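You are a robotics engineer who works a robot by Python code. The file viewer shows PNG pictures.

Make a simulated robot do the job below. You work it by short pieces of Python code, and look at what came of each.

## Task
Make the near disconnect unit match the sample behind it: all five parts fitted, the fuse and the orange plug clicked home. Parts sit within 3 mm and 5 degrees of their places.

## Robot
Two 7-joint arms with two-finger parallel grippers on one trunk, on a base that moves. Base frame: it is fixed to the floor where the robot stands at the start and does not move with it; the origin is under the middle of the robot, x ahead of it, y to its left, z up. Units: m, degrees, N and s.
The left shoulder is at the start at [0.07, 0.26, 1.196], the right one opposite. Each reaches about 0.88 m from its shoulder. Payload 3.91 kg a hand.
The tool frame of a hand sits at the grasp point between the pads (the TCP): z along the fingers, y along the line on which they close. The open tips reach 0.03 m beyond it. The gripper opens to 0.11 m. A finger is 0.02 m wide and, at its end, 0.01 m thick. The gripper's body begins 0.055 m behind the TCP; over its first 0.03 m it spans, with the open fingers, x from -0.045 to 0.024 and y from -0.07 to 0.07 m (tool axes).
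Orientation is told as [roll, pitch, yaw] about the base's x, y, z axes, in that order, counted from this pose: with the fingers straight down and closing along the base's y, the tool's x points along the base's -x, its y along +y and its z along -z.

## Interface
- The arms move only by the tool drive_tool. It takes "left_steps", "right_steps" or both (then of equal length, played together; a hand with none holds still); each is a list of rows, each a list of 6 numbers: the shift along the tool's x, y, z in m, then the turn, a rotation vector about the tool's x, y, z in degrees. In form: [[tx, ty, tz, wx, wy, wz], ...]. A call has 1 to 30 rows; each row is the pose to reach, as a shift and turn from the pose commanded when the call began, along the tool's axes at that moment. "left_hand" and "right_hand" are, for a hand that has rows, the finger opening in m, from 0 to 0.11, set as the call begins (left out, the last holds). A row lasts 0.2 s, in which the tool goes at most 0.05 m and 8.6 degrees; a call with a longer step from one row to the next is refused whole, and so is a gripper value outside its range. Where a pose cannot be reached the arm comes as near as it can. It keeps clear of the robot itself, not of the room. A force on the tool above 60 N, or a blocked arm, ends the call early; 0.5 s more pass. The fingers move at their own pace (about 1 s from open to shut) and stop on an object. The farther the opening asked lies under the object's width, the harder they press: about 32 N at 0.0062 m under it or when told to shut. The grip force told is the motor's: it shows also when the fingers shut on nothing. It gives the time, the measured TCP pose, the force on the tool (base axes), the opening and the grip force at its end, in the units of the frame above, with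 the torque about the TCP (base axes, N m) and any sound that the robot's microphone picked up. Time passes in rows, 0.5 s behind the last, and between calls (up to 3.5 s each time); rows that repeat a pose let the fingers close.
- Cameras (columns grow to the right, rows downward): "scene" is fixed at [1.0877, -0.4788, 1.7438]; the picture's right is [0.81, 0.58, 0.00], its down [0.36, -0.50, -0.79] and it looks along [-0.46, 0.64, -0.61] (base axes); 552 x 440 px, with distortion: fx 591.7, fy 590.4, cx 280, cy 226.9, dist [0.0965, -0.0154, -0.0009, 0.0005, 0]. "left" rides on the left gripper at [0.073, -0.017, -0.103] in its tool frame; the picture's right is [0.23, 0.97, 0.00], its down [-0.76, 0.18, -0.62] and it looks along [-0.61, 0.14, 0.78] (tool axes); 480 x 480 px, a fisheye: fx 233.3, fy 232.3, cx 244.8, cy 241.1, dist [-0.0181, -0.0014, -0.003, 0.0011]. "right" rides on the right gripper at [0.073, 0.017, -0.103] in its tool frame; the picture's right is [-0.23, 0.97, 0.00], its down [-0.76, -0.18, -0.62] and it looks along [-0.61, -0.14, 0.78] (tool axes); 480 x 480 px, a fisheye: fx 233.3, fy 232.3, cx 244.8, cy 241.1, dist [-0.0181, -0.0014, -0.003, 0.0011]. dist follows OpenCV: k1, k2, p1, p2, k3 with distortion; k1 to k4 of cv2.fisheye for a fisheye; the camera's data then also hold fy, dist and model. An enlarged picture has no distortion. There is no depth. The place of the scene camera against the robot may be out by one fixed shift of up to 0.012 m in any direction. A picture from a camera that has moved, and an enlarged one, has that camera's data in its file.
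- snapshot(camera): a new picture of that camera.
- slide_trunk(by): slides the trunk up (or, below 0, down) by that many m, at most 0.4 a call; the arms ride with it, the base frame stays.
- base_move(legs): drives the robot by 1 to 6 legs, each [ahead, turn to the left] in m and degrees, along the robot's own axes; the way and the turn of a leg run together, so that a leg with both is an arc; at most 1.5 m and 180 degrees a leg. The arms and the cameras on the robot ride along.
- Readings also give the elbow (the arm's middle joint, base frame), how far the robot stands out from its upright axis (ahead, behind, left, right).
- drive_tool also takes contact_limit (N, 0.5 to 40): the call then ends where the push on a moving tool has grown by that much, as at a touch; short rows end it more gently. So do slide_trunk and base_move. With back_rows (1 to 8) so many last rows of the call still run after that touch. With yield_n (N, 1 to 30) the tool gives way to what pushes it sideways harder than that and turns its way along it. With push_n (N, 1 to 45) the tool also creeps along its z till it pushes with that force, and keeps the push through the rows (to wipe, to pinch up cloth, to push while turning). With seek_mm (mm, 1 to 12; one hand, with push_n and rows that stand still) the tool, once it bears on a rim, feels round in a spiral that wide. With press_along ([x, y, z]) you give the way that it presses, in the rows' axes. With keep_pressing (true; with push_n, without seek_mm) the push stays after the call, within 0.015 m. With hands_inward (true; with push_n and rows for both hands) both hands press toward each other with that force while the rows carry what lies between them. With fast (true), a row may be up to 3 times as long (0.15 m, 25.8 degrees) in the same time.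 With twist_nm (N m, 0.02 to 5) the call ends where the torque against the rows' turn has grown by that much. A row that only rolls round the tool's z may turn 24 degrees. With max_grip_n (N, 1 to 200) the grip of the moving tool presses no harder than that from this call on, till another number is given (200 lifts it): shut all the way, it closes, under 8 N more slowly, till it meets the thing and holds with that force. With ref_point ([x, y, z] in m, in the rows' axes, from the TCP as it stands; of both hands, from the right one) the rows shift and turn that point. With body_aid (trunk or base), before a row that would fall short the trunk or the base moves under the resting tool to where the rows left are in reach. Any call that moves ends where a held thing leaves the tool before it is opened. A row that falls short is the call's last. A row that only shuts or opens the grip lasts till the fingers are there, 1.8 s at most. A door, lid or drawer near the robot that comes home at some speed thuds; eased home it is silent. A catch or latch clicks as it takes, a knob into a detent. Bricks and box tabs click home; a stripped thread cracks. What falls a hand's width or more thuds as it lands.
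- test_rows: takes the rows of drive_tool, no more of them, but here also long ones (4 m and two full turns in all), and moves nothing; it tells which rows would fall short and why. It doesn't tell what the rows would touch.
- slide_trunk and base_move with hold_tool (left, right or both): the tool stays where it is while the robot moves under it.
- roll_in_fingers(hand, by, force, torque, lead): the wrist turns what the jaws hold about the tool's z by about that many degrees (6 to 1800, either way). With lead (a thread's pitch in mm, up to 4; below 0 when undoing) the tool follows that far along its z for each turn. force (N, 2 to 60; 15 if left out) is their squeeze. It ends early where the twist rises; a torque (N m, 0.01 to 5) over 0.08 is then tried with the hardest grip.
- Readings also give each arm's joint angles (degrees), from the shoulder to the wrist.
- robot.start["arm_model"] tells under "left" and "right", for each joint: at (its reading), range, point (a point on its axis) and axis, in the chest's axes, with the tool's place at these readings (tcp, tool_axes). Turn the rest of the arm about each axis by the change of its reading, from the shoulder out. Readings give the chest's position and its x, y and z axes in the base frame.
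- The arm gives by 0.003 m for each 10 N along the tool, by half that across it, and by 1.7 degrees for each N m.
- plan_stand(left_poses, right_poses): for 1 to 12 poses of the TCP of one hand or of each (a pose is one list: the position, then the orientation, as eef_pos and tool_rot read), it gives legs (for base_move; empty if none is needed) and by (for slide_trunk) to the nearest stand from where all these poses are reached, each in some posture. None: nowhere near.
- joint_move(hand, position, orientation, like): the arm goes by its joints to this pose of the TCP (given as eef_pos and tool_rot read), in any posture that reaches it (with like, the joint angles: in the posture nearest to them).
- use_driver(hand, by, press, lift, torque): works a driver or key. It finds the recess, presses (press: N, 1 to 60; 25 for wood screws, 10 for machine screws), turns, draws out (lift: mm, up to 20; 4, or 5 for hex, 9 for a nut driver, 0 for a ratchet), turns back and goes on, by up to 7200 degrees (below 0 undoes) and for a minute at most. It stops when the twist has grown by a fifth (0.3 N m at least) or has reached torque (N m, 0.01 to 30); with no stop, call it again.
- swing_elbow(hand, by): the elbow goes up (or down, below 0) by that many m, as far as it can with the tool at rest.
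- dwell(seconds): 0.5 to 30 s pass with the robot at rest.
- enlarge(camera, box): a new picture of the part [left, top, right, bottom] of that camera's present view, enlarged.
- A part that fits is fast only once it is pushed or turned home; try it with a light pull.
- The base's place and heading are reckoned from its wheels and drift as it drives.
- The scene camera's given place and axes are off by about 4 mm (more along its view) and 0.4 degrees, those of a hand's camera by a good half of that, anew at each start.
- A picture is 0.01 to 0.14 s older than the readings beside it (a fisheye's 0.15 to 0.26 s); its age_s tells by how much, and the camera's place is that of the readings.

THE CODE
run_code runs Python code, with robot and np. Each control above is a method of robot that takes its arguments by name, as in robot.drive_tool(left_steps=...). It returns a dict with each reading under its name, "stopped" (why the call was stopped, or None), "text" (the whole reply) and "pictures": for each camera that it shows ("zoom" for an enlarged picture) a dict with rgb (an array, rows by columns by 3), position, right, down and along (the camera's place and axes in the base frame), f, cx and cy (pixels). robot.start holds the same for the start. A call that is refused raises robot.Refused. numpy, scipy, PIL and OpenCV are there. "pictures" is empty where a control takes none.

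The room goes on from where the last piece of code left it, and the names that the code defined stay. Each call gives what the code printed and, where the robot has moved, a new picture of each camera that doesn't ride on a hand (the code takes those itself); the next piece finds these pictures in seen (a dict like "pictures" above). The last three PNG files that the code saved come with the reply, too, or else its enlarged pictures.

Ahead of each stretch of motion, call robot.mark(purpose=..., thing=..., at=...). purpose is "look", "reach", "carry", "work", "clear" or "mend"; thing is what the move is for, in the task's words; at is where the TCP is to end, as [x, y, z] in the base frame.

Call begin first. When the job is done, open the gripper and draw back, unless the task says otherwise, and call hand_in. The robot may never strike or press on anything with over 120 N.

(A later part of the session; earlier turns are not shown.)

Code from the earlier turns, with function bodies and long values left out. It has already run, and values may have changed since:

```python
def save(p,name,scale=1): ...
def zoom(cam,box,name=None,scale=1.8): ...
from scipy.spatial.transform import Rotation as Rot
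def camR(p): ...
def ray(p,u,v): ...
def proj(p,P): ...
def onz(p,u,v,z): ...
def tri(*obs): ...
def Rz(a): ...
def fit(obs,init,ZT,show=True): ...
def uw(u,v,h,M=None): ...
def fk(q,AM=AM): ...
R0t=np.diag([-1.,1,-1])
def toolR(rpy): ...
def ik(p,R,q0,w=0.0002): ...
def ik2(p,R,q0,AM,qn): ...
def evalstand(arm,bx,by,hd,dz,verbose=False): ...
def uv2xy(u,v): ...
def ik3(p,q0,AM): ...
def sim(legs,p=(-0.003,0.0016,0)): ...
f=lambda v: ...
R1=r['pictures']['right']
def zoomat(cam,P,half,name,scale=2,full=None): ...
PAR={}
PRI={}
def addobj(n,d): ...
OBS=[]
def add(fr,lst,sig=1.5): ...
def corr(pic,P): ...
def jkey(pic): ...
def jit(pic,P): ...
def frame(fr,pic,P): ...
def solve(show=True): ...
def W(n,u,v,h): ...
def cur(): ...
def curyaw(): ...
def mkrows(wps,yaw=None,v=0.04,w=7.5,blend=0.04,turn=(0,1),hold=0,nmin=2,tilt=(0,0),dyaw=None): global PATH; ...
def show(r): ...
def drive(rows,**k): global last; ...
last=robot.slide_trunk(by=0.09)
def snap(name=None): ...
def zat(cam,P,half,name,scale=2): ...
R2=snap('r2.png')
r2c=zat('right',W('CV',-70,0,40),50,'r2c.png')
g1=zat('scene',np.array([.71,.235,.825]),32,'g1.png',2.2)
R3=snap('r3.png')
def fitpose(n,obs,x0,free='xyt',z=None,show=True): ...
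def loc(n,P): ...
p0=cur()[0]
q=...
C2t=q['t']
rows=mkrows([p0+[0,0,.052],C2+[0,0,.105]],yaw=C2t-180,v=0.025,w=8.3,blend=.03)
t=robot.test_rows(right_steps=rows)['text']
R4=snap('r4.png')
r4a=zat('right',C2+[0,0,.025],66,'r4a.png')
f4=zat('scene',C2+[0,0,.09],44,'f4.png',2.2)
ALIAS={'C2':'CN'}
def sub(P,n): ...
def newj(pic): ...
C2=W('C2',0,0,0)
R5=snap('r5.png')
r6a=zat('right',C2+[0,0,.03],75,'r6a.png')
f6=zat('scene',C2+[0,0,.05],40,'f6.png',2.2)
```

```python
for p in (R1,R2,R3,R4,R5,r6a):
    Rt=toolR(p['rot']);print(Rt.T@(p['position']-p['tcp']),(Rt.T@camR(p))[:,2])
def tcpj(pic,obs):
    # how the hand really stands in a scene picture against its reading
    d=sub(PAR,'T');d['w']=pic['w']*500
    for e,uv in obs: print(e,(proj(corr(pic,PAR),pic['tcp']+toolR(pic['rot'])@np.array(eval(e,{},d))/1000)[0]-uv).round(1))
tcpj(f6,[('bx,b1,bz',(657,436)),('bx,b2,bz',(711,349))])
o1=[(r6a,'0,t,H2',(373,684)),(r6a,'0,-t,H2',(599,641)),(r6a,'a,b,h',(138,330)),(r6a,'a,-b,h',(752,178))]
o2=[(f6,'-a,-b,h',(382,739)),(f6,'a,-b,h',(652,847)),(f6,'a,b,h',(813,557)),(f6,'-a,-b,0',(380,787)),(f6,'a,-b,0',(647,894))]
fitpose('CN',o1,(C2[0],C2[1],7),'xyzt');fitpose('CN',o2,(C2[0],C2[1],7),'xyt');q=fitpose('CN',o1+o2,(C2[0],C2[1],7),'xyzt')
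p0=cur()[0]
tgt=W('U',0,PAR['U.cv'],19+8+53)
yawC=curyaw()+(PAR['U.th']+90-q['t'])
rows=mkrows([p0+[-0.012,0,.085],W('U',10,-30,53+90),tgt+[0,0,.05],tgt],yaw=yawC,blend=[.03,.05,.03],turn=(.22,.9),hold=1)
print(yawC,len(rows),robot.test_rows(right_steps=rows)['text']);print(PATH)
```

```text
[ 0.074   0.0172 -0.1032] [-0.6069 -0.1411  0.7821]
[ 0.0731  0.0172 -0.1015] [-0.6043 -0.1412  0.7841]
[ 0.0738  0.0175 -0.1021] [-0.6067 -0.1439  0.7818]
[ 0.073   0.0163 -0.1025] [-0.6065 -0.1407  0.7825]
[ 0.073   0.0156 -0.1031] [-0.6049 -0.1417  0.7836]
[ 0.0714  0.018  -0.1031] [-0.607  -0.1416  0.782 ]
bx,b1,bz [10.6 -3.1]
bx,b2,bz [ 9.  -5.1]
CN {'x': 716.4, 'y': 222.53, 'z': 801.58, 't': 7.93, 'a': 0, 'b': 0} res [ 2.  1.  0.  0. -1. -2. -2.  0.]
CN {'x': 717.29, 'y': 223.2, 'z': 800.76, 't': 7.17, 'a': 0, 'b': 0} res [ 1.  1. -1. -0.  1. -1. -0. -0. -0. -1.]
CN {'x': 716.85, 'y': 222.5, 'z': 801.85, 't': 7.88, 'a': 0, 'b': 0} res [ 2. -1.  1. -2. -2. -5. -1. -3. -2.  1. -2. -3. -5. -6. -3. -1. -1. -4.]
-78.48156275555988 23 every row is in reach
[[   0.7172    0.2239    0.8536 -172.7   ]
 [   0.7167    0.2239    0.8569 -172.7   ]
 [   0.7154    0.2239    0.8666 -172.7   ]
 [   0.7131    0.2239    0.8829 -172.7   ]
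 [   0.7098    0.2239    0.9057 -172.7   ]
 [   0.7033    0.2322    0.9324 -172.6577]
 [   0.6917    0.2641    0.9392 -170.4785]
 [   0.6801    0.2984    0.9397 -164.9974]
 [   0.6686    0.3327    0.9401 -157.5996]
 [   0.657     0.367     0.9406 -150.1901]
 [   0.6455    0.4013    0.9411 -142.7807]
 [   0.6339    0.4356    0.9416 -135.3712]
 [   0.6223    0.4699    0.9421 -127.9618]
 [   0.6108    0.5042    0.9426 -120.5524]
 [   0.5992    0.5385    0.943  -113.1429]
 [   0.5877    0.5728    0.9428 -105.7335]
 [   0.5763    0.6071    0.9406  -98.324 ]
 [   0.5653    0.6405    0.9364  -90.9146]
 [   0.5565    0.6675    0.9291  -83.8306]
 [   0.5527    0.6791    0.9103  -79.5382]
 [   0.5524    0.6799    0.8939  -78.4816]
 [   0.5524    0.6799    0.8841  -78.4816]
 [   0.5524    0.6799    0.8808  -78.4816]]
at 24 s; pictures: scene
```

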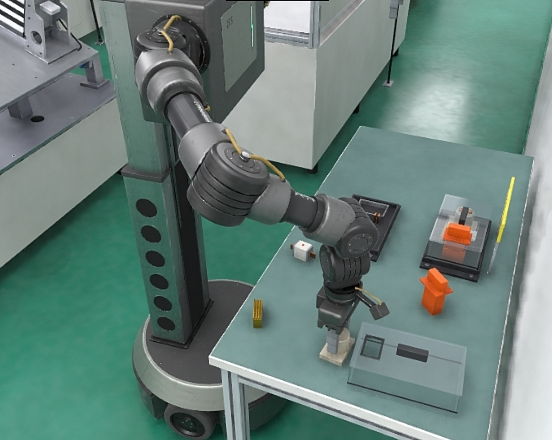

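```python
CT=camR(dict(right=[-0.2267,0.974,0],down=[-0.7617,-0.1773,-0.6232],along=[-0.607,-0.1413,0.782]));CP=np.array([.073,.017,-.103])
def rpy(R): return Rot.from_matrix(R@R0t.T).as_euler('xyz',degrees=True)
def fromcam(p):
    R=camR(p)@CT.T;return np.array(p['position'])-R@CP,R
def fixpic(p):
    if p['cam']=='right':
        t,R=fromcam(p);p['tcp']=t;p['rot']=rpy(R)
    return p
for k in [k for k in PAR if k[0]=='J']: PAR.pop(k);PRI.pop(k,None)
def newj(pic):
    for c in 'xyzabc': PAR.setdefault(jkey(pic)+'.'+c,0);PRI[jkey(pic)+'.'+c]=(0,.8 if c in 'xyz' else .15)
for o in OBS:
    fixpic(o[1])
    if o[0]=='T' or o[1]['cam']=='right': newj(o[1])
OBS[:]=[o for o in OBS if not (o[1] is r2c and o[2].co_filename=='-a,b,0')]
solve()
_snap,_zat=snap,zat
def snap(name=None): return fixpic(_snap(name))
def zat(*a,**k): return fixpic(_zat(*a,**k))
def avg(poses,w):
    w=np.array(w,float)/np.sum(w)
    return sum(p[0]*x for p,x in zip(poses,w)),Rot.from_matrix([p[1] for p in poses]).mean(w).as_matrix()
def reading(): return np.array(last['right_eef_pos']),toolR(last['right_tool_rot'])
EST=avg([reading(),fromcam(r6a),fromcam(R5),(np.array([0.7171,0.2219,0.8519]),toolR([-.1,-.2,-172.7]))],[1,1,1,1]);print(EST[0],rpy(EST[1]))
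def cur(): return EST
def curyaw(): return rpy(EST[1])[2]
import inspect
def mkrows(wps,yaw=None,v=0.04,w=7.5,blend=0.04,turn=(0,1),hold=0,nmin=2,tilt=(0,0),dyaw=None):
    p0,Rc=cur();e0=rpy(Rc);y0=e0[2];r0=e0[:2]
    if yaw is None: yaw=y0
    if tilt is None: tilt=r0
    dy=(yaw-y0+180)%360-180 if dyaw is None else dyaw
    pts=[p0]+[np.array(p,float) for p in wps]
    dense=[pts[0]]
    for i in range(1,len(pts)-1):
        a,b,c=pts[i-1],pts[i],pts[i+1]
        la,lc=np.linalg.norm(a-b),np.linalg.norm(c-b)
        bl=blend[i-1] if hasattr(blend,'__len__') else blend
        A=b+(a-b)/la*min(bl,la*(.5 if i>1 else .95));C=b+(c-b)/lc*min(bl,lc*(.5 if i<len(pts)-2 else .95))
        for t in np.linspace(0,1,20): dense.append((1-t)**2*A+2*t*(1-t)*b+t*t*C)
    dense.append(pts[-1]);dense=np.array(dense)
    S=np.r_[0,np.cumsum(np.linalg.norm(np.diff(dense,axis=0),axis=1)+1e-9)]
    def trap(t,k=.25):
        t=np.clip(t,0,1);return np.where(t<k,t*t/(2*k),np.where(t>1-k,1-k-(1-t)**2/(2*k),t-k/2))/(1-k)
    for n in range(nmin,31-hold):
        t=np.arange(0,n+1)/n;s=trap(t)
        P=np.array([np.interp(s*S[-1],S,dense[:,k]) for k in range(3)]).T
        f=trap((t-turn[0])/(turn[1]-turn[0]),.15)
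        if np.linalg.norm(np.diff(P,axis=0),axis=1).max()<=v and np.abs(np.diff(f)*dy).max()<=w: break
    rows=[]
    for p,ff in zip(P[1:],f[1:]):
        R=toolR(list(r0+(np.array(tilt)-r0)*ff)+[y0+dy*ff])
        rows.append([float(x) for x in np.r_[Rc.T@(p-p0),np.degrees(Rot.from_matrix(Rc.T@R).as_rotvec())]])
    global PATH;PATH=np.c_[P,y0+dy*f]
    return rows+[rows[-1]]*hold
def drive(rows,**k):
    global last,EST
    last=robot.drive_tool(right_steps=rows,**k);show(last)
    r=np.array(rows[-1],float)
    pred=(EST[0]+EST[1]@r[:3],EST[1]@Rot.from_rotvec(np.radians(r[3:])).as_matrix())
    cam=fromcam(_snap())
    free=last['stopped'] is None and not any(x in k for x in ('push_n','yield_n'))
    EST=avg([pred,reading(),cam],[2.5 if free else 0,1,1])
    print('pred',pred[0],rpy(pred[1]).round(2),'cam',cam[0],rpy(cam[1]).round(2),'EST',EST[0],rpy(EST[1]).round(2),'stopped',last['stopped'])
    return last
def go(rows,**k):
    t=robot.test_rows(right_steps=rows)['text']
    if 'every row' not in t: raise RuntimeError(t)
    return drive(rows,**k)
def mark(purpose,thing,at): robot.mark(purpose=purpose,thing=thing,at=[round(float(v),4) for v in at])
p0=cur()[0]
tgt=W('U',0,PAR['U.cv'],19+8+53)
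mark('carry','contactor (white round part)',W('U',0,PAR['U.cv'],7+53))
rows=mkrows([p0+[-0.012,0,.085],W('U',10,-30,53+88),tgt+[0,0,.05],tgt],yaw=-78.2,blend=[.03,.05,.03],turn=(.22,.9))
go(rows)
r7a=zat('right',W('U',0,64,35),85,'r7a.png',2.2)
f7=zat('scene',W('U',0,64,40),28,'f7.png',2.2)
```

```text
big U fu-fa,fv+fi,fh [820. 348.] [-1.2  3.8]
  big CV -a,b,h [456. 257.] [ 5.4 -2. ]
  big C2 a,b,h [177. 409.] [-1.9 -5.3]
rms 0.65 ZT 798.6 +- 0.7
S x=-3.64(1.6) y=-23.96(1.5) z=-5.44(2.3) a=0.07 b=0.16 c=-0.88
H x=-1.20(0.2) y=-1.86(0.4) z=-0.73(0.6) a=0.26 b=-0.09 c=0.04
T a=9.68 L=30.02 sx=5.64 sy=16.07 sz=-48.38 g=0.78 bx=23.59 b1=45.98 b2=25.20 bz=-64.31
U x=565.58(0.6) y=617.90(0.7) th=12.09(0.1) ru=63.72 rv=105.85 rh=20.26 ph=7.38 pu=65.92 pv=122.26 cu=-0.09 cv=64.35 ca=39.05 cb=28.04 ch=19.40 eu=-29.17 ev=-4.97 ea=13.12 eb=32.25 su=-0.02 sv=-68.46 sa=24.97 sb=17.10 sh=45.59 fu=24.99 fv=-4.92 fa=5.99 fg=1.92 fi=22.65 fo=34.71 fh=31.51 bu=50.13 bv=114.60 bh=9.66
RS x=533.36(0.5) y=200.84(0.5) th=34.59(0.1) a=8.96 b=28.00 h=31.71
CN x=623.71(0.4) y=226.85(0.4) th=7.31(0.1) a=23.88 b=34.98 h=11.75 t=10.96 H=48.99 H2=55.91
FU x=499.28(0.5) y=429.33(0.5) th=2.59(0.2) a=20.74 b=13.30 h=34.03 L=35.10 t=1.41 h1=9.43 h2=22.99 hd=36.35
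PL x=825.15(0.6) y=444.02(0.7) th=-31.52(0.3) fa=29.59 fb=20.81 f1=65.81 f2=70.29 a=20.16 b=12.02 ha=23.02 hb=8.21 H=96.72
CV x=858.92(0.6) y=238.32(0.5) th=16.52(0.1) a=100.37 b=58.33 h=64.05 wu=-68.01 wv=-0.93 wa=18.42 wb=26.83 hu=5.02 ha=27.93 hb=5.72 H=84.70 wh=65.70
J4160_6103_11225 [ 0.57  0.14 -0.34  0.07  0.04  0.08]
J4170_6103_11223 [-0.32 -0.06  0.28 -0.05 -0.01  0.  ]
J6202_2290_9137 [-0.46  0.97  0.5  -0.07 -0.02  0.09]
J6203_2285_9154 [ 0.03 -0.29 -0.53  0.04  0.04 -0.02]
J6238_2268_8548 [ 0.21 -0.26 -0.15 -0.01  0.04 -0.04]
J7187_2231_9042 [-0.1  -0.4   0.39  0.1  -0.19 -0.01]
J7188_2225_9047 [ 0.07 -0.07 -0.12 -0.   -0.01  0.02]
[0.7168 0.223  0.8527] [   0.0441    0.0373 -172.709 ]
time: 28.5
right_eef_pos: [0.5527, 0.6818, 0.8789]
right_tool_rot: [0.1, 0.1, -78.2]
right_ft_force: [-1.2, 0.2, -2.6]
right_wrist_torque: [0.0, -0.01, -0.03]
right_grip_width: 0.0435
right_grasp_force: 32.4
right_joint angles: [85.2, -10.1, -115.3, 78.9, -65.0, -0.3, -83.8]
right_elbow: [0.5832, 0.4671, 1.2439]
right joints allow a turn about the tool's z of: [260.0, -110.0]
chest position: [0.1238, 0.4969, 1.2876]
pred [0.5521 0.6808 0.8786] [  0.    0.  -78.2] cam [0.5512 0.6817 0.8776] [  0.08   0.03 -78.29] EST [0.552  0.6812 0.8785] [  0.04   0.03 -78.22] stopped None
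r7a.png (480, 480, 3) 554.4 229.7 366.1 2.38 times; it has an f, cx and cy of it
f7.png (443, 552, 3) 4680.0 -449.1 426.1 7.91 times; it has an f, cx and cy of it
at 28 s; pictures: scene, r7a.png, f7.png
```

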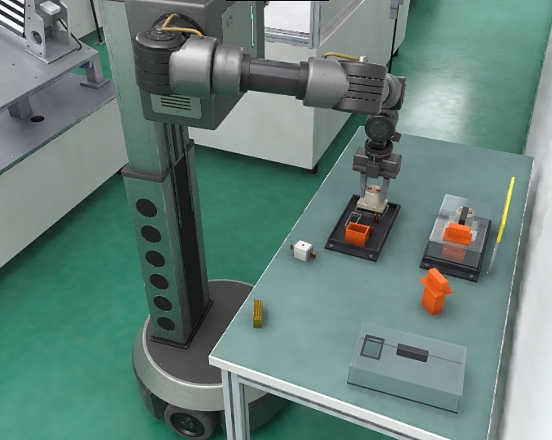

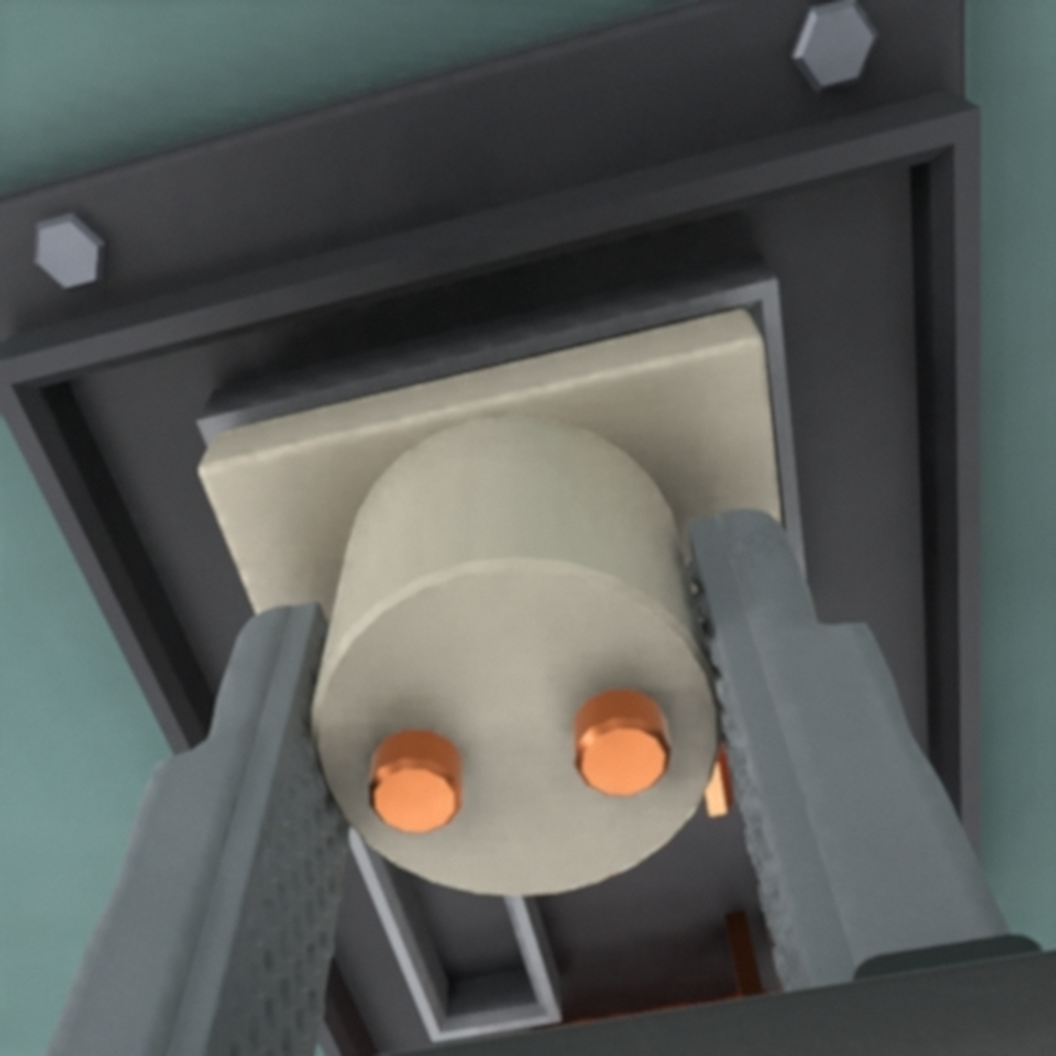

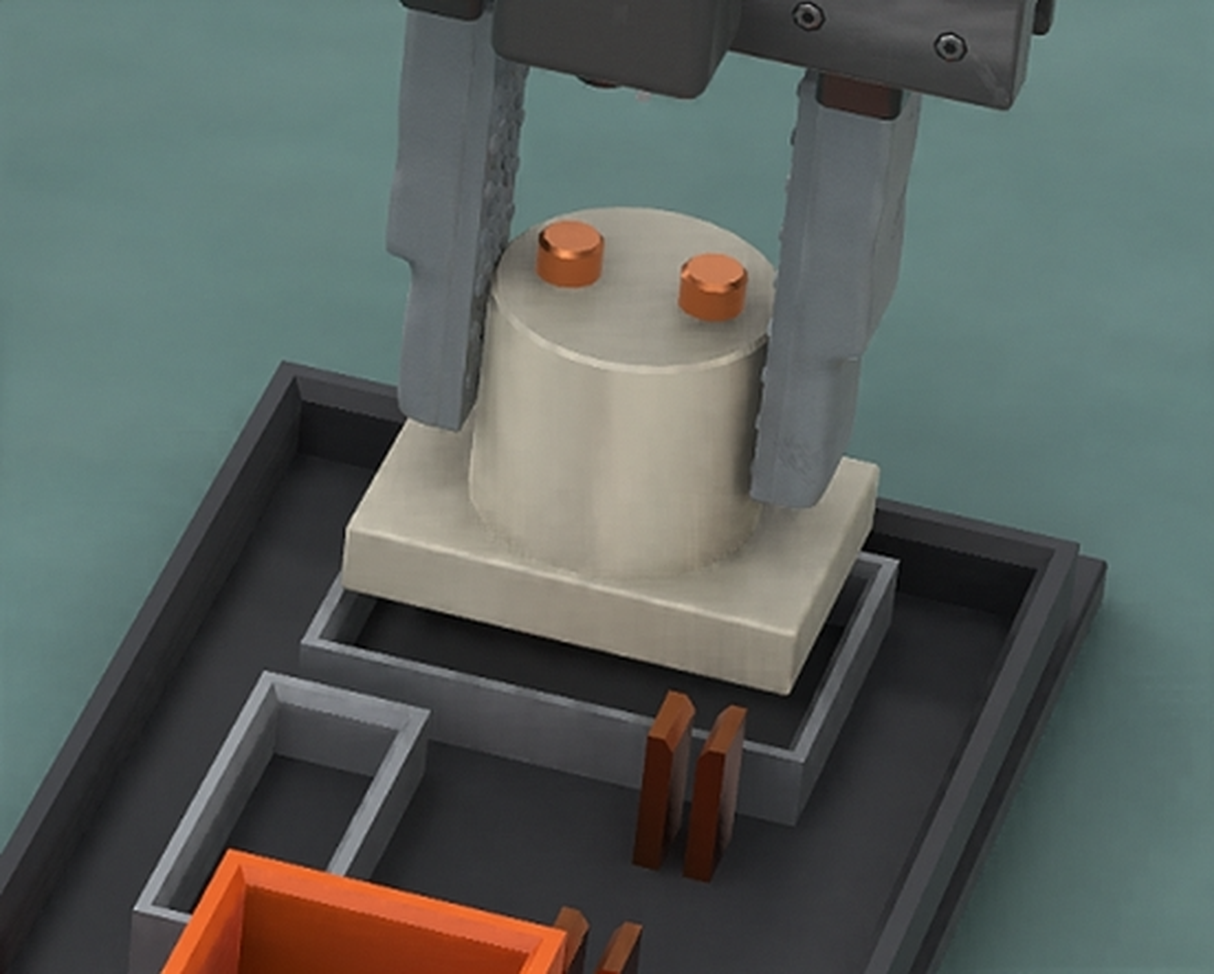

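```python
newj(r7a);newj(f7)
add('U',[(r7a,'-bu,bv,bh',(67,255)),(r7a,'bu,bv,bh',(835,47)),(r7a,'ru,rv,rh',(980,107)),(r7a,'cu-ca,cv+cb,ch',(196,422)),(r7a,'cu+ca,cv+cb,ch',(777,279)),(r7a,'eu-ea,ev-eb,ch',(433,1042)),(r7a,'eu+ea,ev-eb,ch',(562,1020))],2)
add('U',[(f7,'-ru,rv,rh',(282,361)),(f7,'ru,rv,rh',(1080,544)),(f7,'cu-ca,cv-cb,ch',(301,640)),(f7,'cu+ca,cv-cb,ch',(803,761)),(f7,'cu+ca,cv+cb,ch',(899,561)),(f7,'eu-ea,ev+eb,ch',(264,671)),(f7,'eu+ea,ev+eb,ch',(431,710)),(f7,'eu-ea,ev-eb,ch',(132,909))])
add('T',[(f7,'-bx,b2,bz',(807,16)),(f7,'-bx,b1,bz',(950,46))],1.2)
solve()
o1=[(r7a,'0,t,H2',(415,799)),(r7a,'0,-t,H2',(622,761)),(r7a,'a,b,h',(197,467)),(r7a,'a,-b,h',(764,335)),(r7a,'a,-b,0',(748,307)),(r7a,'a,b,0',(218,432))]
o2=[(f7,'0,t,H2',(571,237)),(f7,'0,-t,H2',(714,270)),(f7,'-a,b,h',(344,527)),(f7,'-a,-b,h',(797,636)),(f7,'a,-b,h',(881,465)),(f7,'-a,b,0',(341,586)),(f7,'-a,-b,0',(790,696))]
def rel(q):
    l=loc('U',np.array([q['x'],q['y'],q['z']])/1000);print('  in unit',l.round(2),'angle',round(q['t']-PAR['U.th'],2));return l
P0=(tgt[0],tgt[1],102)
rel(fitpose('CN',o1,P0,'xyzt'));rel(fitpose('CN',o1+o2,P0,'xyztab'));q=fitpose('CN',o1+o2,P0,'xyzt');rel(q)
```

```text
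big U fu-fa,fv+fi,fh [820. 348.] [-1.2  3.8]
  big CV -a,b,h [456. 257.] [ 5.4 -1.9]
  big C2 a,b,h [177. 409.] [-2.  -5.4]
rms 0.64 ZT 799.0 +- 0.7
S x=-4.07(1.4) y=-23.53(1.3) z=-5.14(2.2) a=0.05 b=0.15 c=-0.89
H x=-1.21(0.2) y=-1.93(0.4) z=-0.86(0.6) a=0.22 b=-0.09 c=0.06
T a=9.69 L=30.02 sx=5.64 sy=15.79 sz=-48.21 g=0.82 bx=23.70 b1=45.97 b2=25.19 bz=-64.41
U x=566.00(0.4) y=617.22(0.5) th=12.08(0.1) ru=63.72 rv=105.78 rh=20.37 ph=7.46 pu=65.88 pv=122.08 cu=-0.08 cv=64.31 ca=39.07 cb=27.94 ch=19.45 eu=-29.12 ev=-4.91 ea=13.12 eb=32.15 su=-0.01 sv=-68.35 sa=24.96 sb=17.08 sh=45.64 fu=24.98 fv=-4.89 fa=5.99 fg=1.92 fi=22.62 fo=34.67 fh=31.57 bu=50.08 bv=114.41 bh=9.81
RS x=533.60(0.4) y=200.68(0.4) th=34.57(0.1) a=8.95 b=27.99 h=31.69
CN x=623.89(0.4) y=226.67(0.4) th=7.29(0.1) a=23.86 b=34.95 h=11.74 t=10.95 H=48.97 H2=55.89
FU x=499.66(0.4) y=428.92(0.4) th=2.56(0.2) a=20.73 b=13.28 h=34.06 L=35.08 t=1.41 h1=9.47 h2=23.03 hd=36.38
PL x=825.29(0.5) y=443.66(0.6) th=-31.51(0.3) fa=29.56 fb=20.80 f1=65.81 f2=70.28 a=20.15 b=12.01 ha=23.00 hb=8.21 H=96.71
CV x=858.99(0.5) y=238.13(0.5) th=16.52(0.1) a=100.32 b=58.28 h=64.03 wu=-67.98 wv=-0.93 wa=18.41 wb=26.80 hu=5.01 ha=27.92 hb=5.71 H=84.69 wh=65.70
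J4160_6103_11225 [ 0.94 -0.22 -0.65  0.03  0.    0.05]
J4170_6103_11223 [-0.22 -0.06  0.18 -0.07 -0.03 -0.01]
J5512_6817_8776 [ 0.07  0.95  0.09 -0.03 -0.03 -0.04]
J5527_6818_8789 [-0.68 -0.34 -0.06  0.02 -0.04 -0.01]
J6202_2290_9137 [-0.25  0.73  0.63 -0.07 -0.02  0.09]
J6203_2285_9154 [ 0.04 -0.21 -0.47  0.03  0.03 -0.03]
J6238_2268_8548 [ 0.21 -0.18 -0.09 -0.02  0.04 -0.04]
J7187_2231_9042 [-0.07 -0.55  0.5   0.1  -0.2  -0.  ]
J7188_2225_9047 [-0.02 -0.07 -0.09 -0.   -0.02  0.02]
CN {'x': 551.15, 'y': 683.51, 'z': 823.63, 't': 101.54, 'a': 0, 'b': 0} res [ 1.  0.  1. -0.  1.  0. -1.  1. -0. -1. -3. -1.]
  in unit [-0.65 67.92 24.68] angle 89.46
CN {'x': 551.17, 'y': 683.5, 'z': 823.78, 't': 101.52, 'a': -0.14, 'b': -0.08} res [ 1. -0.  0. -0.  1. -0. -0.  2. -0. -0. -2. -1.  1. -0. -0. -1.  3. -1. -1. -3.  0. -0. -0.  3. -2.  1.]
  in unit [-0.63 67.92 24.83] angle 89.44
CN {'x': 551.13, 'y': 683.57, 'z': 823.78, 't': 101.5, 'a': 0, 'b': 0} res [ 1.  0.  1.  0.  0. -0. -0.  1. -0. -1. -3. -1.  1.  0. -0. -0.  3. -1. -1. -2.  0. -0. -0.  3. -2.  1.]
  in unit [-0.65 67.99 24.83] angle 89.43
at 28 s; pictures: none, as the robot has not moved
```

```python
def dU(u,v,h): return Rz(PAR['U.th'])@np.array([u,v,h])/1000
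p0=cur()[0]
rows=mkrows([p0+dU(.6,-3.65,-2),p0+dU(.6,-3.65,-19.5)],yaw=curyaw()+.56,v=0.003,blend=.001,turn=(0,.35),tilt=None)
print(len(rows));go(rows,contact_limit=5)
f8=zat('scene',W('U',0,64,35),28,'f8.png',2.2)
```

```text
10
time: 30.9
right_eef_pos: [0.5545, 0.6781, 0.8613]
right_tool_rot: [0.1, 0.1, -77.8]
right_ft_force: [0.1, 0.5, -2.4]
right_wrist_torque: [0.01, 0.06, 0.02]
right_grip_width: 0.0435
right_grasp_force: 31.6
right_joint angles: [83.4, -10.1, -116.8, 77.1, -63.6, -0.9, -85.7]
right_elbow: [0.5847, 0.4713, 1.232]
right joints allow a turn about the tool's z of: [270.0, -100.0]
chest position: [0.1234, 0.497, 1.2875]
stopped in row 10 (right hand): the force on the tool changed by as much as was asked; the commanded pose now lies on the row's line, as far along as the tool got
pred [0.5534 0.6778 0.859 ] [  0.04   0.03 -77.66] cam [0.5542 0.679  0.8615] [  0.1    0.1  -77.76] EST [0.5543 0.6785 0.8614] [  0.1    0.1  -77.78] stopped stopped in row 10 (right hand): the force on the tool changed by as much as was asked; the commanded pose now lies on the row's line, as far along as the tool got
f8.png (443, 552, 3) 4680.0 -449.1 418.4 7.91 times; it has an f, cx and cy of it
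at 31 s; pictures: scene, f8.png
```

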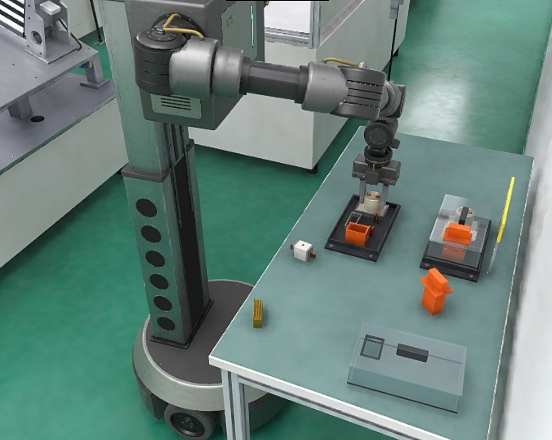

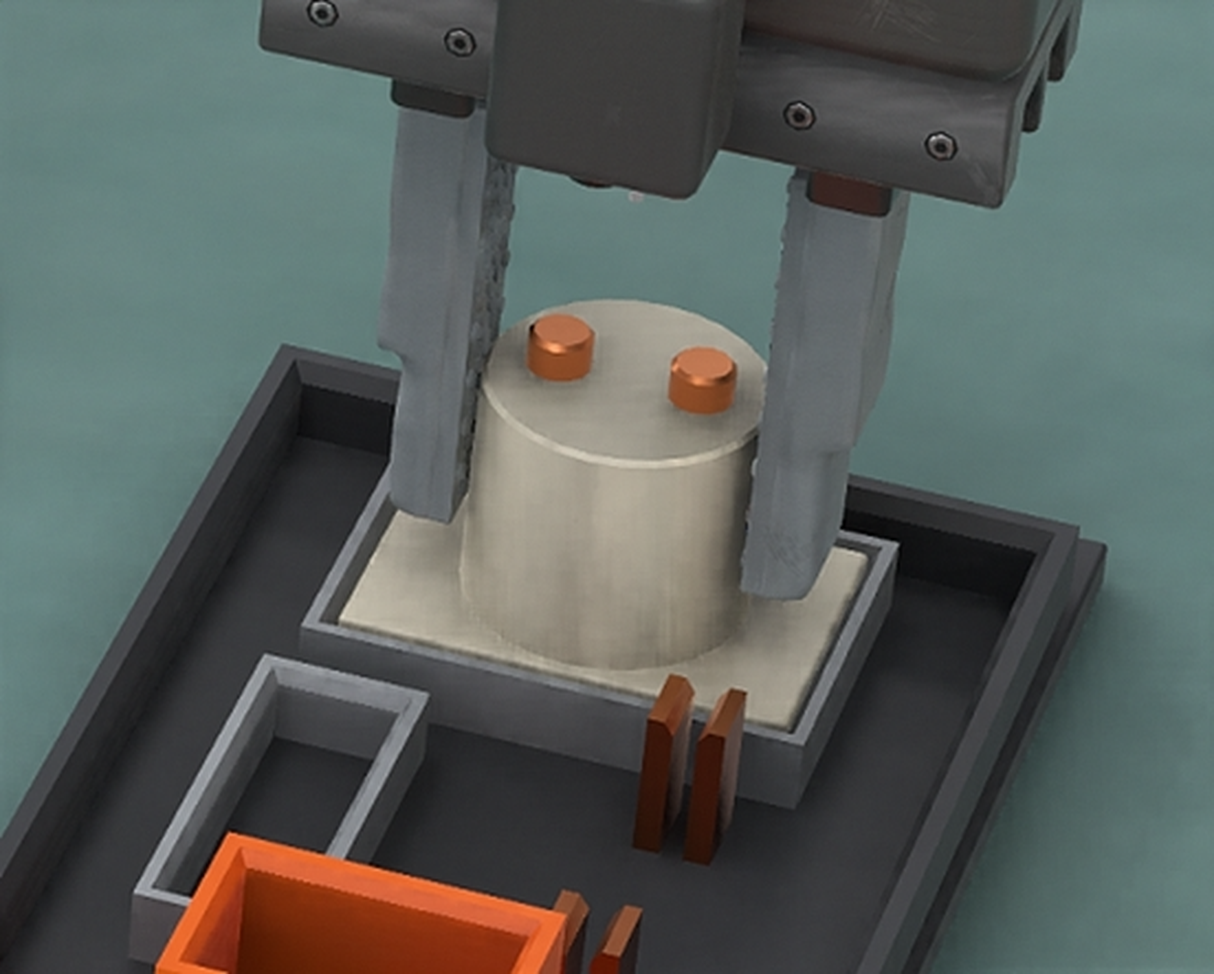

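```python
rel(fitpose('CN',[(f8,'0,t,H2',(561,329.5)),(f8,'0,-t,H2',(703,363)),(f8,'-a,b,h',(335,621)),(f8,'a,-b,h',(871,555)),(f8,'-a,-b,h',(789,730))],P0,'xyt',z=W('U',0,0,7.5)[2]))
p0=cur()[0]
mark('clear','contactor (white round part)',p0+[0,0,.05])
drive([[0]*6],right_hand=0.056)
p0=cur()[0]
mark('reach','resistor (gold finned part)',W('RS',0,0,45))
rows=mkrows([p0+[0,0,.06],np.array([.575,.42,.915]),W('RS',0,0,110),W('RS',0,0,82)],yaw=PAR['RS.th']-90,blend=[.015,.1,.025],turn=(.25,.9))
go(rows)
r9a=zat('right',W('RS',0,0,20),62,'r9a.png')
f9=zat('scene',W('RS',0,0,70),42,'f9.png',2.2)
```

```text
CN {'x': 553.21, 'y': 679.8, 'z': np.float64(806.45), 't': 101.89, 'a': 0, 'b': 0} res [ 1.  3.  0.  2.  3. -1. -2.  0. -2. -3.]
  in unit [ 0.59 63.87  7.5 ] angle 89.81
time: 31.7
right_eef_pos: [0.5553, 0.6779, 0.8619]
right_tool_rot: [0.2, 0.1, -77.8]
right_ft_force: [0.5, 0.6, 0.2]
right_mean force: [-0.49, -0.08, -0.81]
right_wrist_torque: [0.01, 0.03, -0.01]
right_grip_width: 0.0557
right_grasp_force: 0.1
right_joint angles: [83.4, -10.1, -116.8, 77.1, -63.5, -0.9, -85.8]
right_elbow: [0.5847, 0.4713, 1.232]
right joints allow a turn about the tool's z of: [270.0, -100.0]
chest position: [0.1235, 0.4969, 1.2876]
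pred [0.5543 0.6785 0.8614] [  0.1    0.1  -77.78] cam [0.5551 0.6779 0.8615] [  0.12  -0.   -77.78] EST [0.5547 0.6783 0.8615] [  0.13   0.08 -77.79] stopped None
time: 35.9
right_eef_pos: [0.531, 0.2, 0.8833]
right_tool_rot: [0.2, -0.3, -55.6]
right_ft_force: [0.0, 0.7, 0.2]
right_wrist_torque: [0.04, 0.02, 0.0]
right_grip_width: 0.0557
right_grasp_force: 0.0
right_joint angles: [85.9, 68.8, -124.0, 131.0, -60.6, -25.3, -140.6]
right_elbow: [0.5244, -0.0087, 1.2591]
right joints allow a turn about the tool's z of: [310.0, -30.0]
chest position: [0.1228, 0.4963, 1.2866]
pred [0.5336 0.2007 0.881 ] [  0.     0.   -55.43] cam [0.5329 0.2004 0.8812] [  0.22  -0.33 -55.57] EST [0.5329 0.2005 0.8815] [  0.09  -0.14 -55.5 ] stopped None
r9a.png (480, 480, 3) 798.4 230.7 452.1 3.42 times; it has an f, cx and cy of it
f9.png (443, 552, 3) 3123.1 397.1 -138.0 5.28 times; it has an f, cx and cy of it
at 36 s; pictures: scene, r9a.png, f9.png
```

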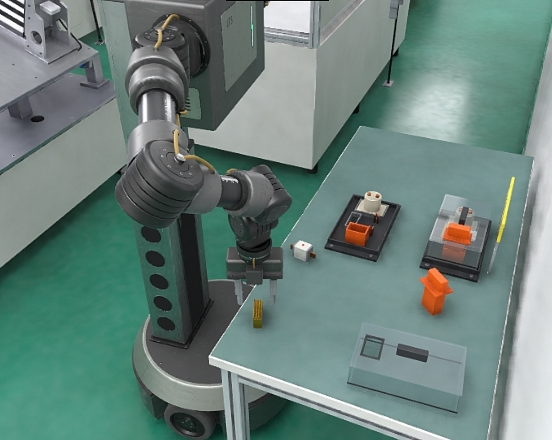

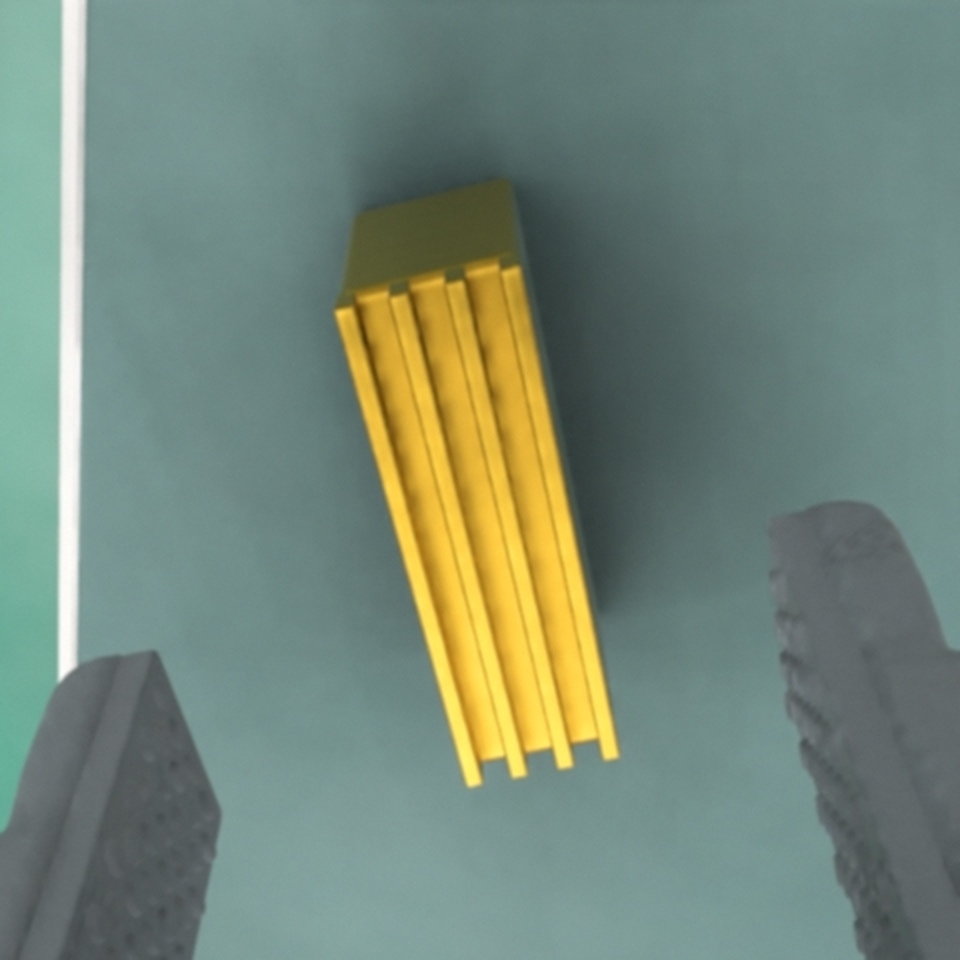

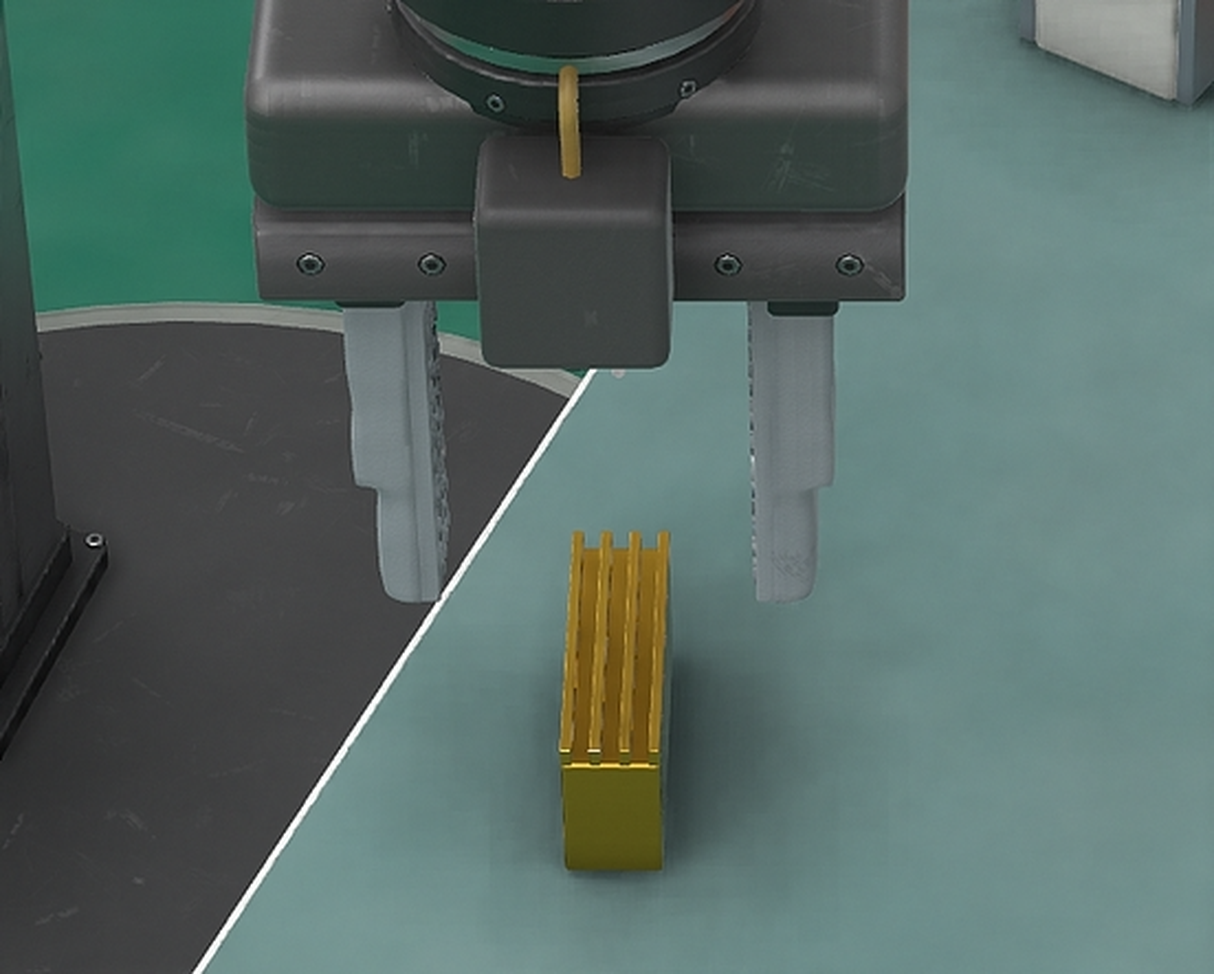

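```python
newj(r9a);newj(f9)
add('RS',[(r9a,'-a,b,h',(334,310)),(r9a,'a,b,h',(521,265)),(r9a,'a,-b,h',(620,758)),(r9a,'-a,-b,h',(466,788)),(r9a,'a,b,0',(511,176)),(r9a,'-a,b,0',(356,213))],1.7)
add('T',[(f9,'-bx,-b1,bz',(310,264)),(f9,'-bx,-b2,bz',(431,264.5)),(f9,'-bx,b2,bz',(728,264.5)),(f9,'-bx,b1,bz',(849,265))],1)
solve(False)
def visfix(*pics,w=(2,1)):
    global EST
    ps=[frame('T',p,PAR) for p in pics]
    for p in ps: print('vis',p[0],rpy(p[1]).round(2))
    a=avg(ps+[EST],list(w[:len(ps)])+[1]);EST=a;print('EST',a[0],rpy(a[1]).round(2))
visfix(r9a,f9);print(W('RS',0,0,46),PAR['RS.th'])
go(mkrows([W('RS',0,0,46)],yaw=PAR['RS.th']-90,v=0.015),right_hand=0.04)
def colour(P):
    p=snap();p['scale']=1;u,v=proj(corr(p,PAR),P)[0].round().astype(int);return p['rgb'][v-3:v+4,u-3:u+4].reshape(-1,3).mean(0)
c=[colour(W('RS',0,y,31)) for y in (-18,18)];print(c)
if all(x[0]>x[2]+40 for x in c): drive([[0]*6],right_hand=0.0)
r10a=zat('right',W('RS',0,0,20),70,'r10a.png')
```

```text
vis [0.5325 0.1989 0.8816] [  0.08  -0.3  -55.42]
vis [0.5322 0.1992 0.8819] [  0.19  -0.23 -55.58]
EST [0.5325 0.1994 0.8817] [  0.11  -0.24 -55.48]
[0.5334 0.2013 0.845 ] 34.415900933857394
time: 37.2
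right_eef_pos: [0.5347, 0.2014, 0.8452]
right_tool_rot: [0.1, 0.3, -55.5]
right_ft_force: [0.0, -0.3, -0.5]
right_wrist_torque: [-0.01, 0.0, 0.0]
right_grip_width: 0.0405
right_grasp_force: 0.1
right_joint angles: [79.5, 66.7, -123.9, 125.3, -54.1, -27.0, -145.7]
right_elbow: [0.5305, -0.0025, 1.2392]
right joints allow a turn about the tool's z of: [310.0, -20.0]
chest position: [0.1229, 0.4962, 1.2865]
pred [0.5334 0.2013 0.845 ] [  0.     0.   -55.58] cam [0.5348 0.2013 0.8449] [  0.09   0.14 -55.6 ] EST [0.534  0.2013 0.845 ] [  0.04   0.1  -55.57] stopped None
[array([205.7347, 165.3061,  56.3878]), array([137.7755, 103.2449,  27.1633])]
time: 38.0
right_eef_pos: [0.5348, 0.2018, 0.8451]
right_tool_rot: [0.1, 0.3, -55.5]
right_ft_force: [-0.5, -0.3, 0.2]
right_mean force: [0.16, -0.16, -0.05]
right_wrist_torque: [0.02, 0.0, -0.05]
right_grip_width: 0.0167
right_grasp_force: 32.5
right_joint angles: [79.5, 66.6, -123.9, 125.2, -54.0, -27.0, -145.7]
right_elbow: [0.5305, -0.0025, 1.2392]
right joints allow a turn about the tool's z of: [310.0, -20.0]
chest position: [0.1229, 0.4962, 1.2865]
pred [0.534  0.2013 0.845 ] [  0.04   0.1  -55.57] cam [0.535  0.2016 0.8448] [  0.1    0.17 -55.6 ] EST [0.5344 0.2015 0.845 ] [  0.07   0.16 -55.56] stopped None
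r10a.png (480, 480, 3) 719.3 242.7 351.0 3.08 times; it has an f, cx and cy of it
at 38 s; pictures: scene, r10a.png
```

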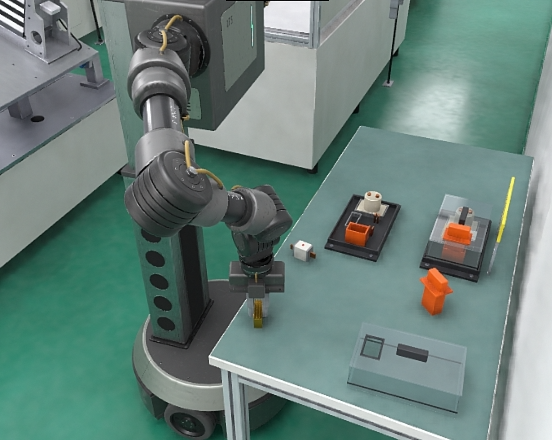

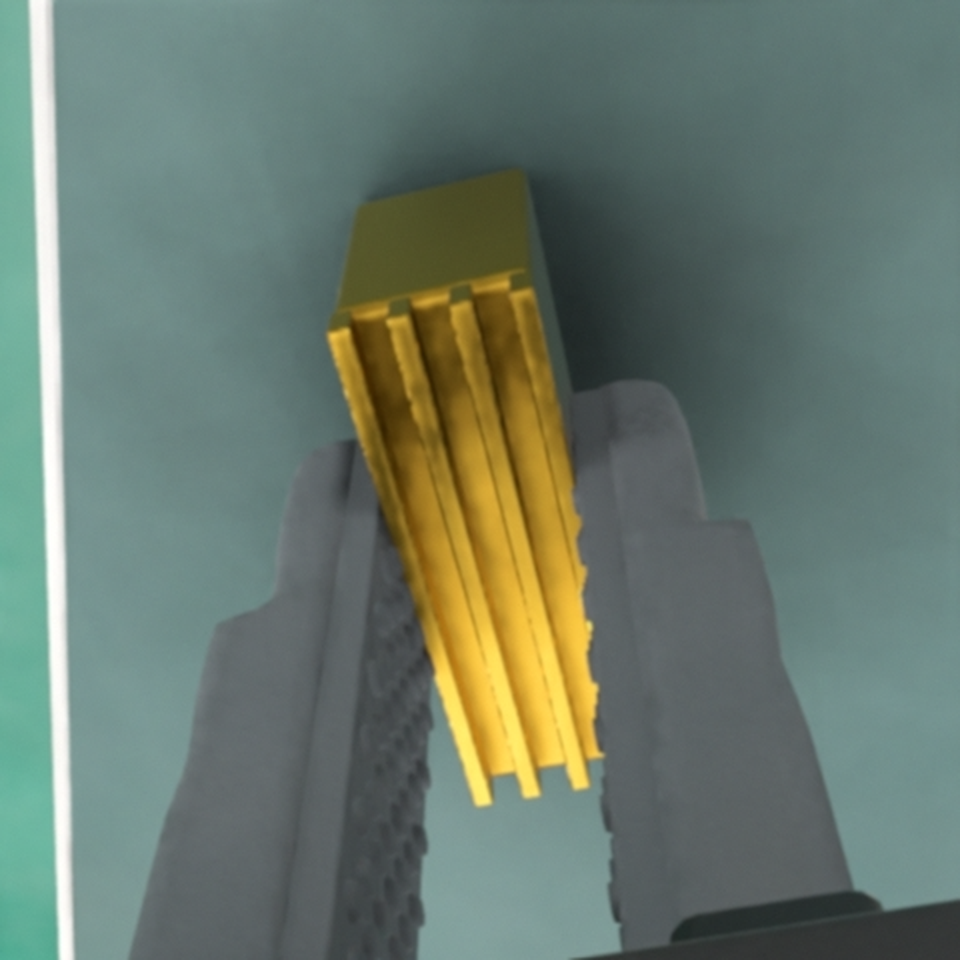

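```python
p0=cur()[0];eu,ev=PAR['U.eu'],PAR['U.ev']
mark('carry','resistor (gold finned part)',W('U',eu,ev,53.5))
rows=mkrows([p0+[0,0,.06],np.array([.575,.42,.912]),W('U',eu,ev-1,113),W('U',eu,ev-1,73)],yaw=PAR['U.th']-90,blend=[.04,.1,.02],turn=(.15,.8))
go(rows)
r11a=zat('right',W('U',eu+8,ev+5,30),80,'r11a.png',2.2)
f11=zat('scene',W('U',eu,ev,45),28,'f11.png',2.2)
```

```text
time: 41.9
right_eef_pos: [0.5389, 0.6057, 0.8712]
right_tool_rot: [-0.1, 0.1, -77.7]
right_ft_force: [0.9, 0.2, -0.5]
right_wrist_torque: [0.02, -0.01, 0.0]
right_grip_width: 0.0167
right_grasp_force: 32.4
right_joint angles: [82.3, 1.1, -112.5, 95.4, -68.0, -9.6, -80.4]
right_elbow: [0.6165, 0.4044, 1.2269]
right joints allow a turn about the tool's z of: [250.0, -100.0]
chest position: [0.1235, 0.4958, 1.291]
pred [0.5388 0.6055 0.872 ] [  0.     0.   -77.96] cam [0.5383 0.6063 0.8707] [ -0.28   0.04 -77.87] EST [0.5387 0.6058 0.8715] [ -0.08   0.03 -77.88] stopped None
r11a.png (480, 480, 3) 586.1 199.4 401.2 2.51 times; it has an f, cx and cy of it
f11.png (443, 552, 3) 4680.0 -300.2 347.1 7.91 times; it has an f, cx and cy of it
at 42 s; pictures: scene, r11a.png, f11.png
```

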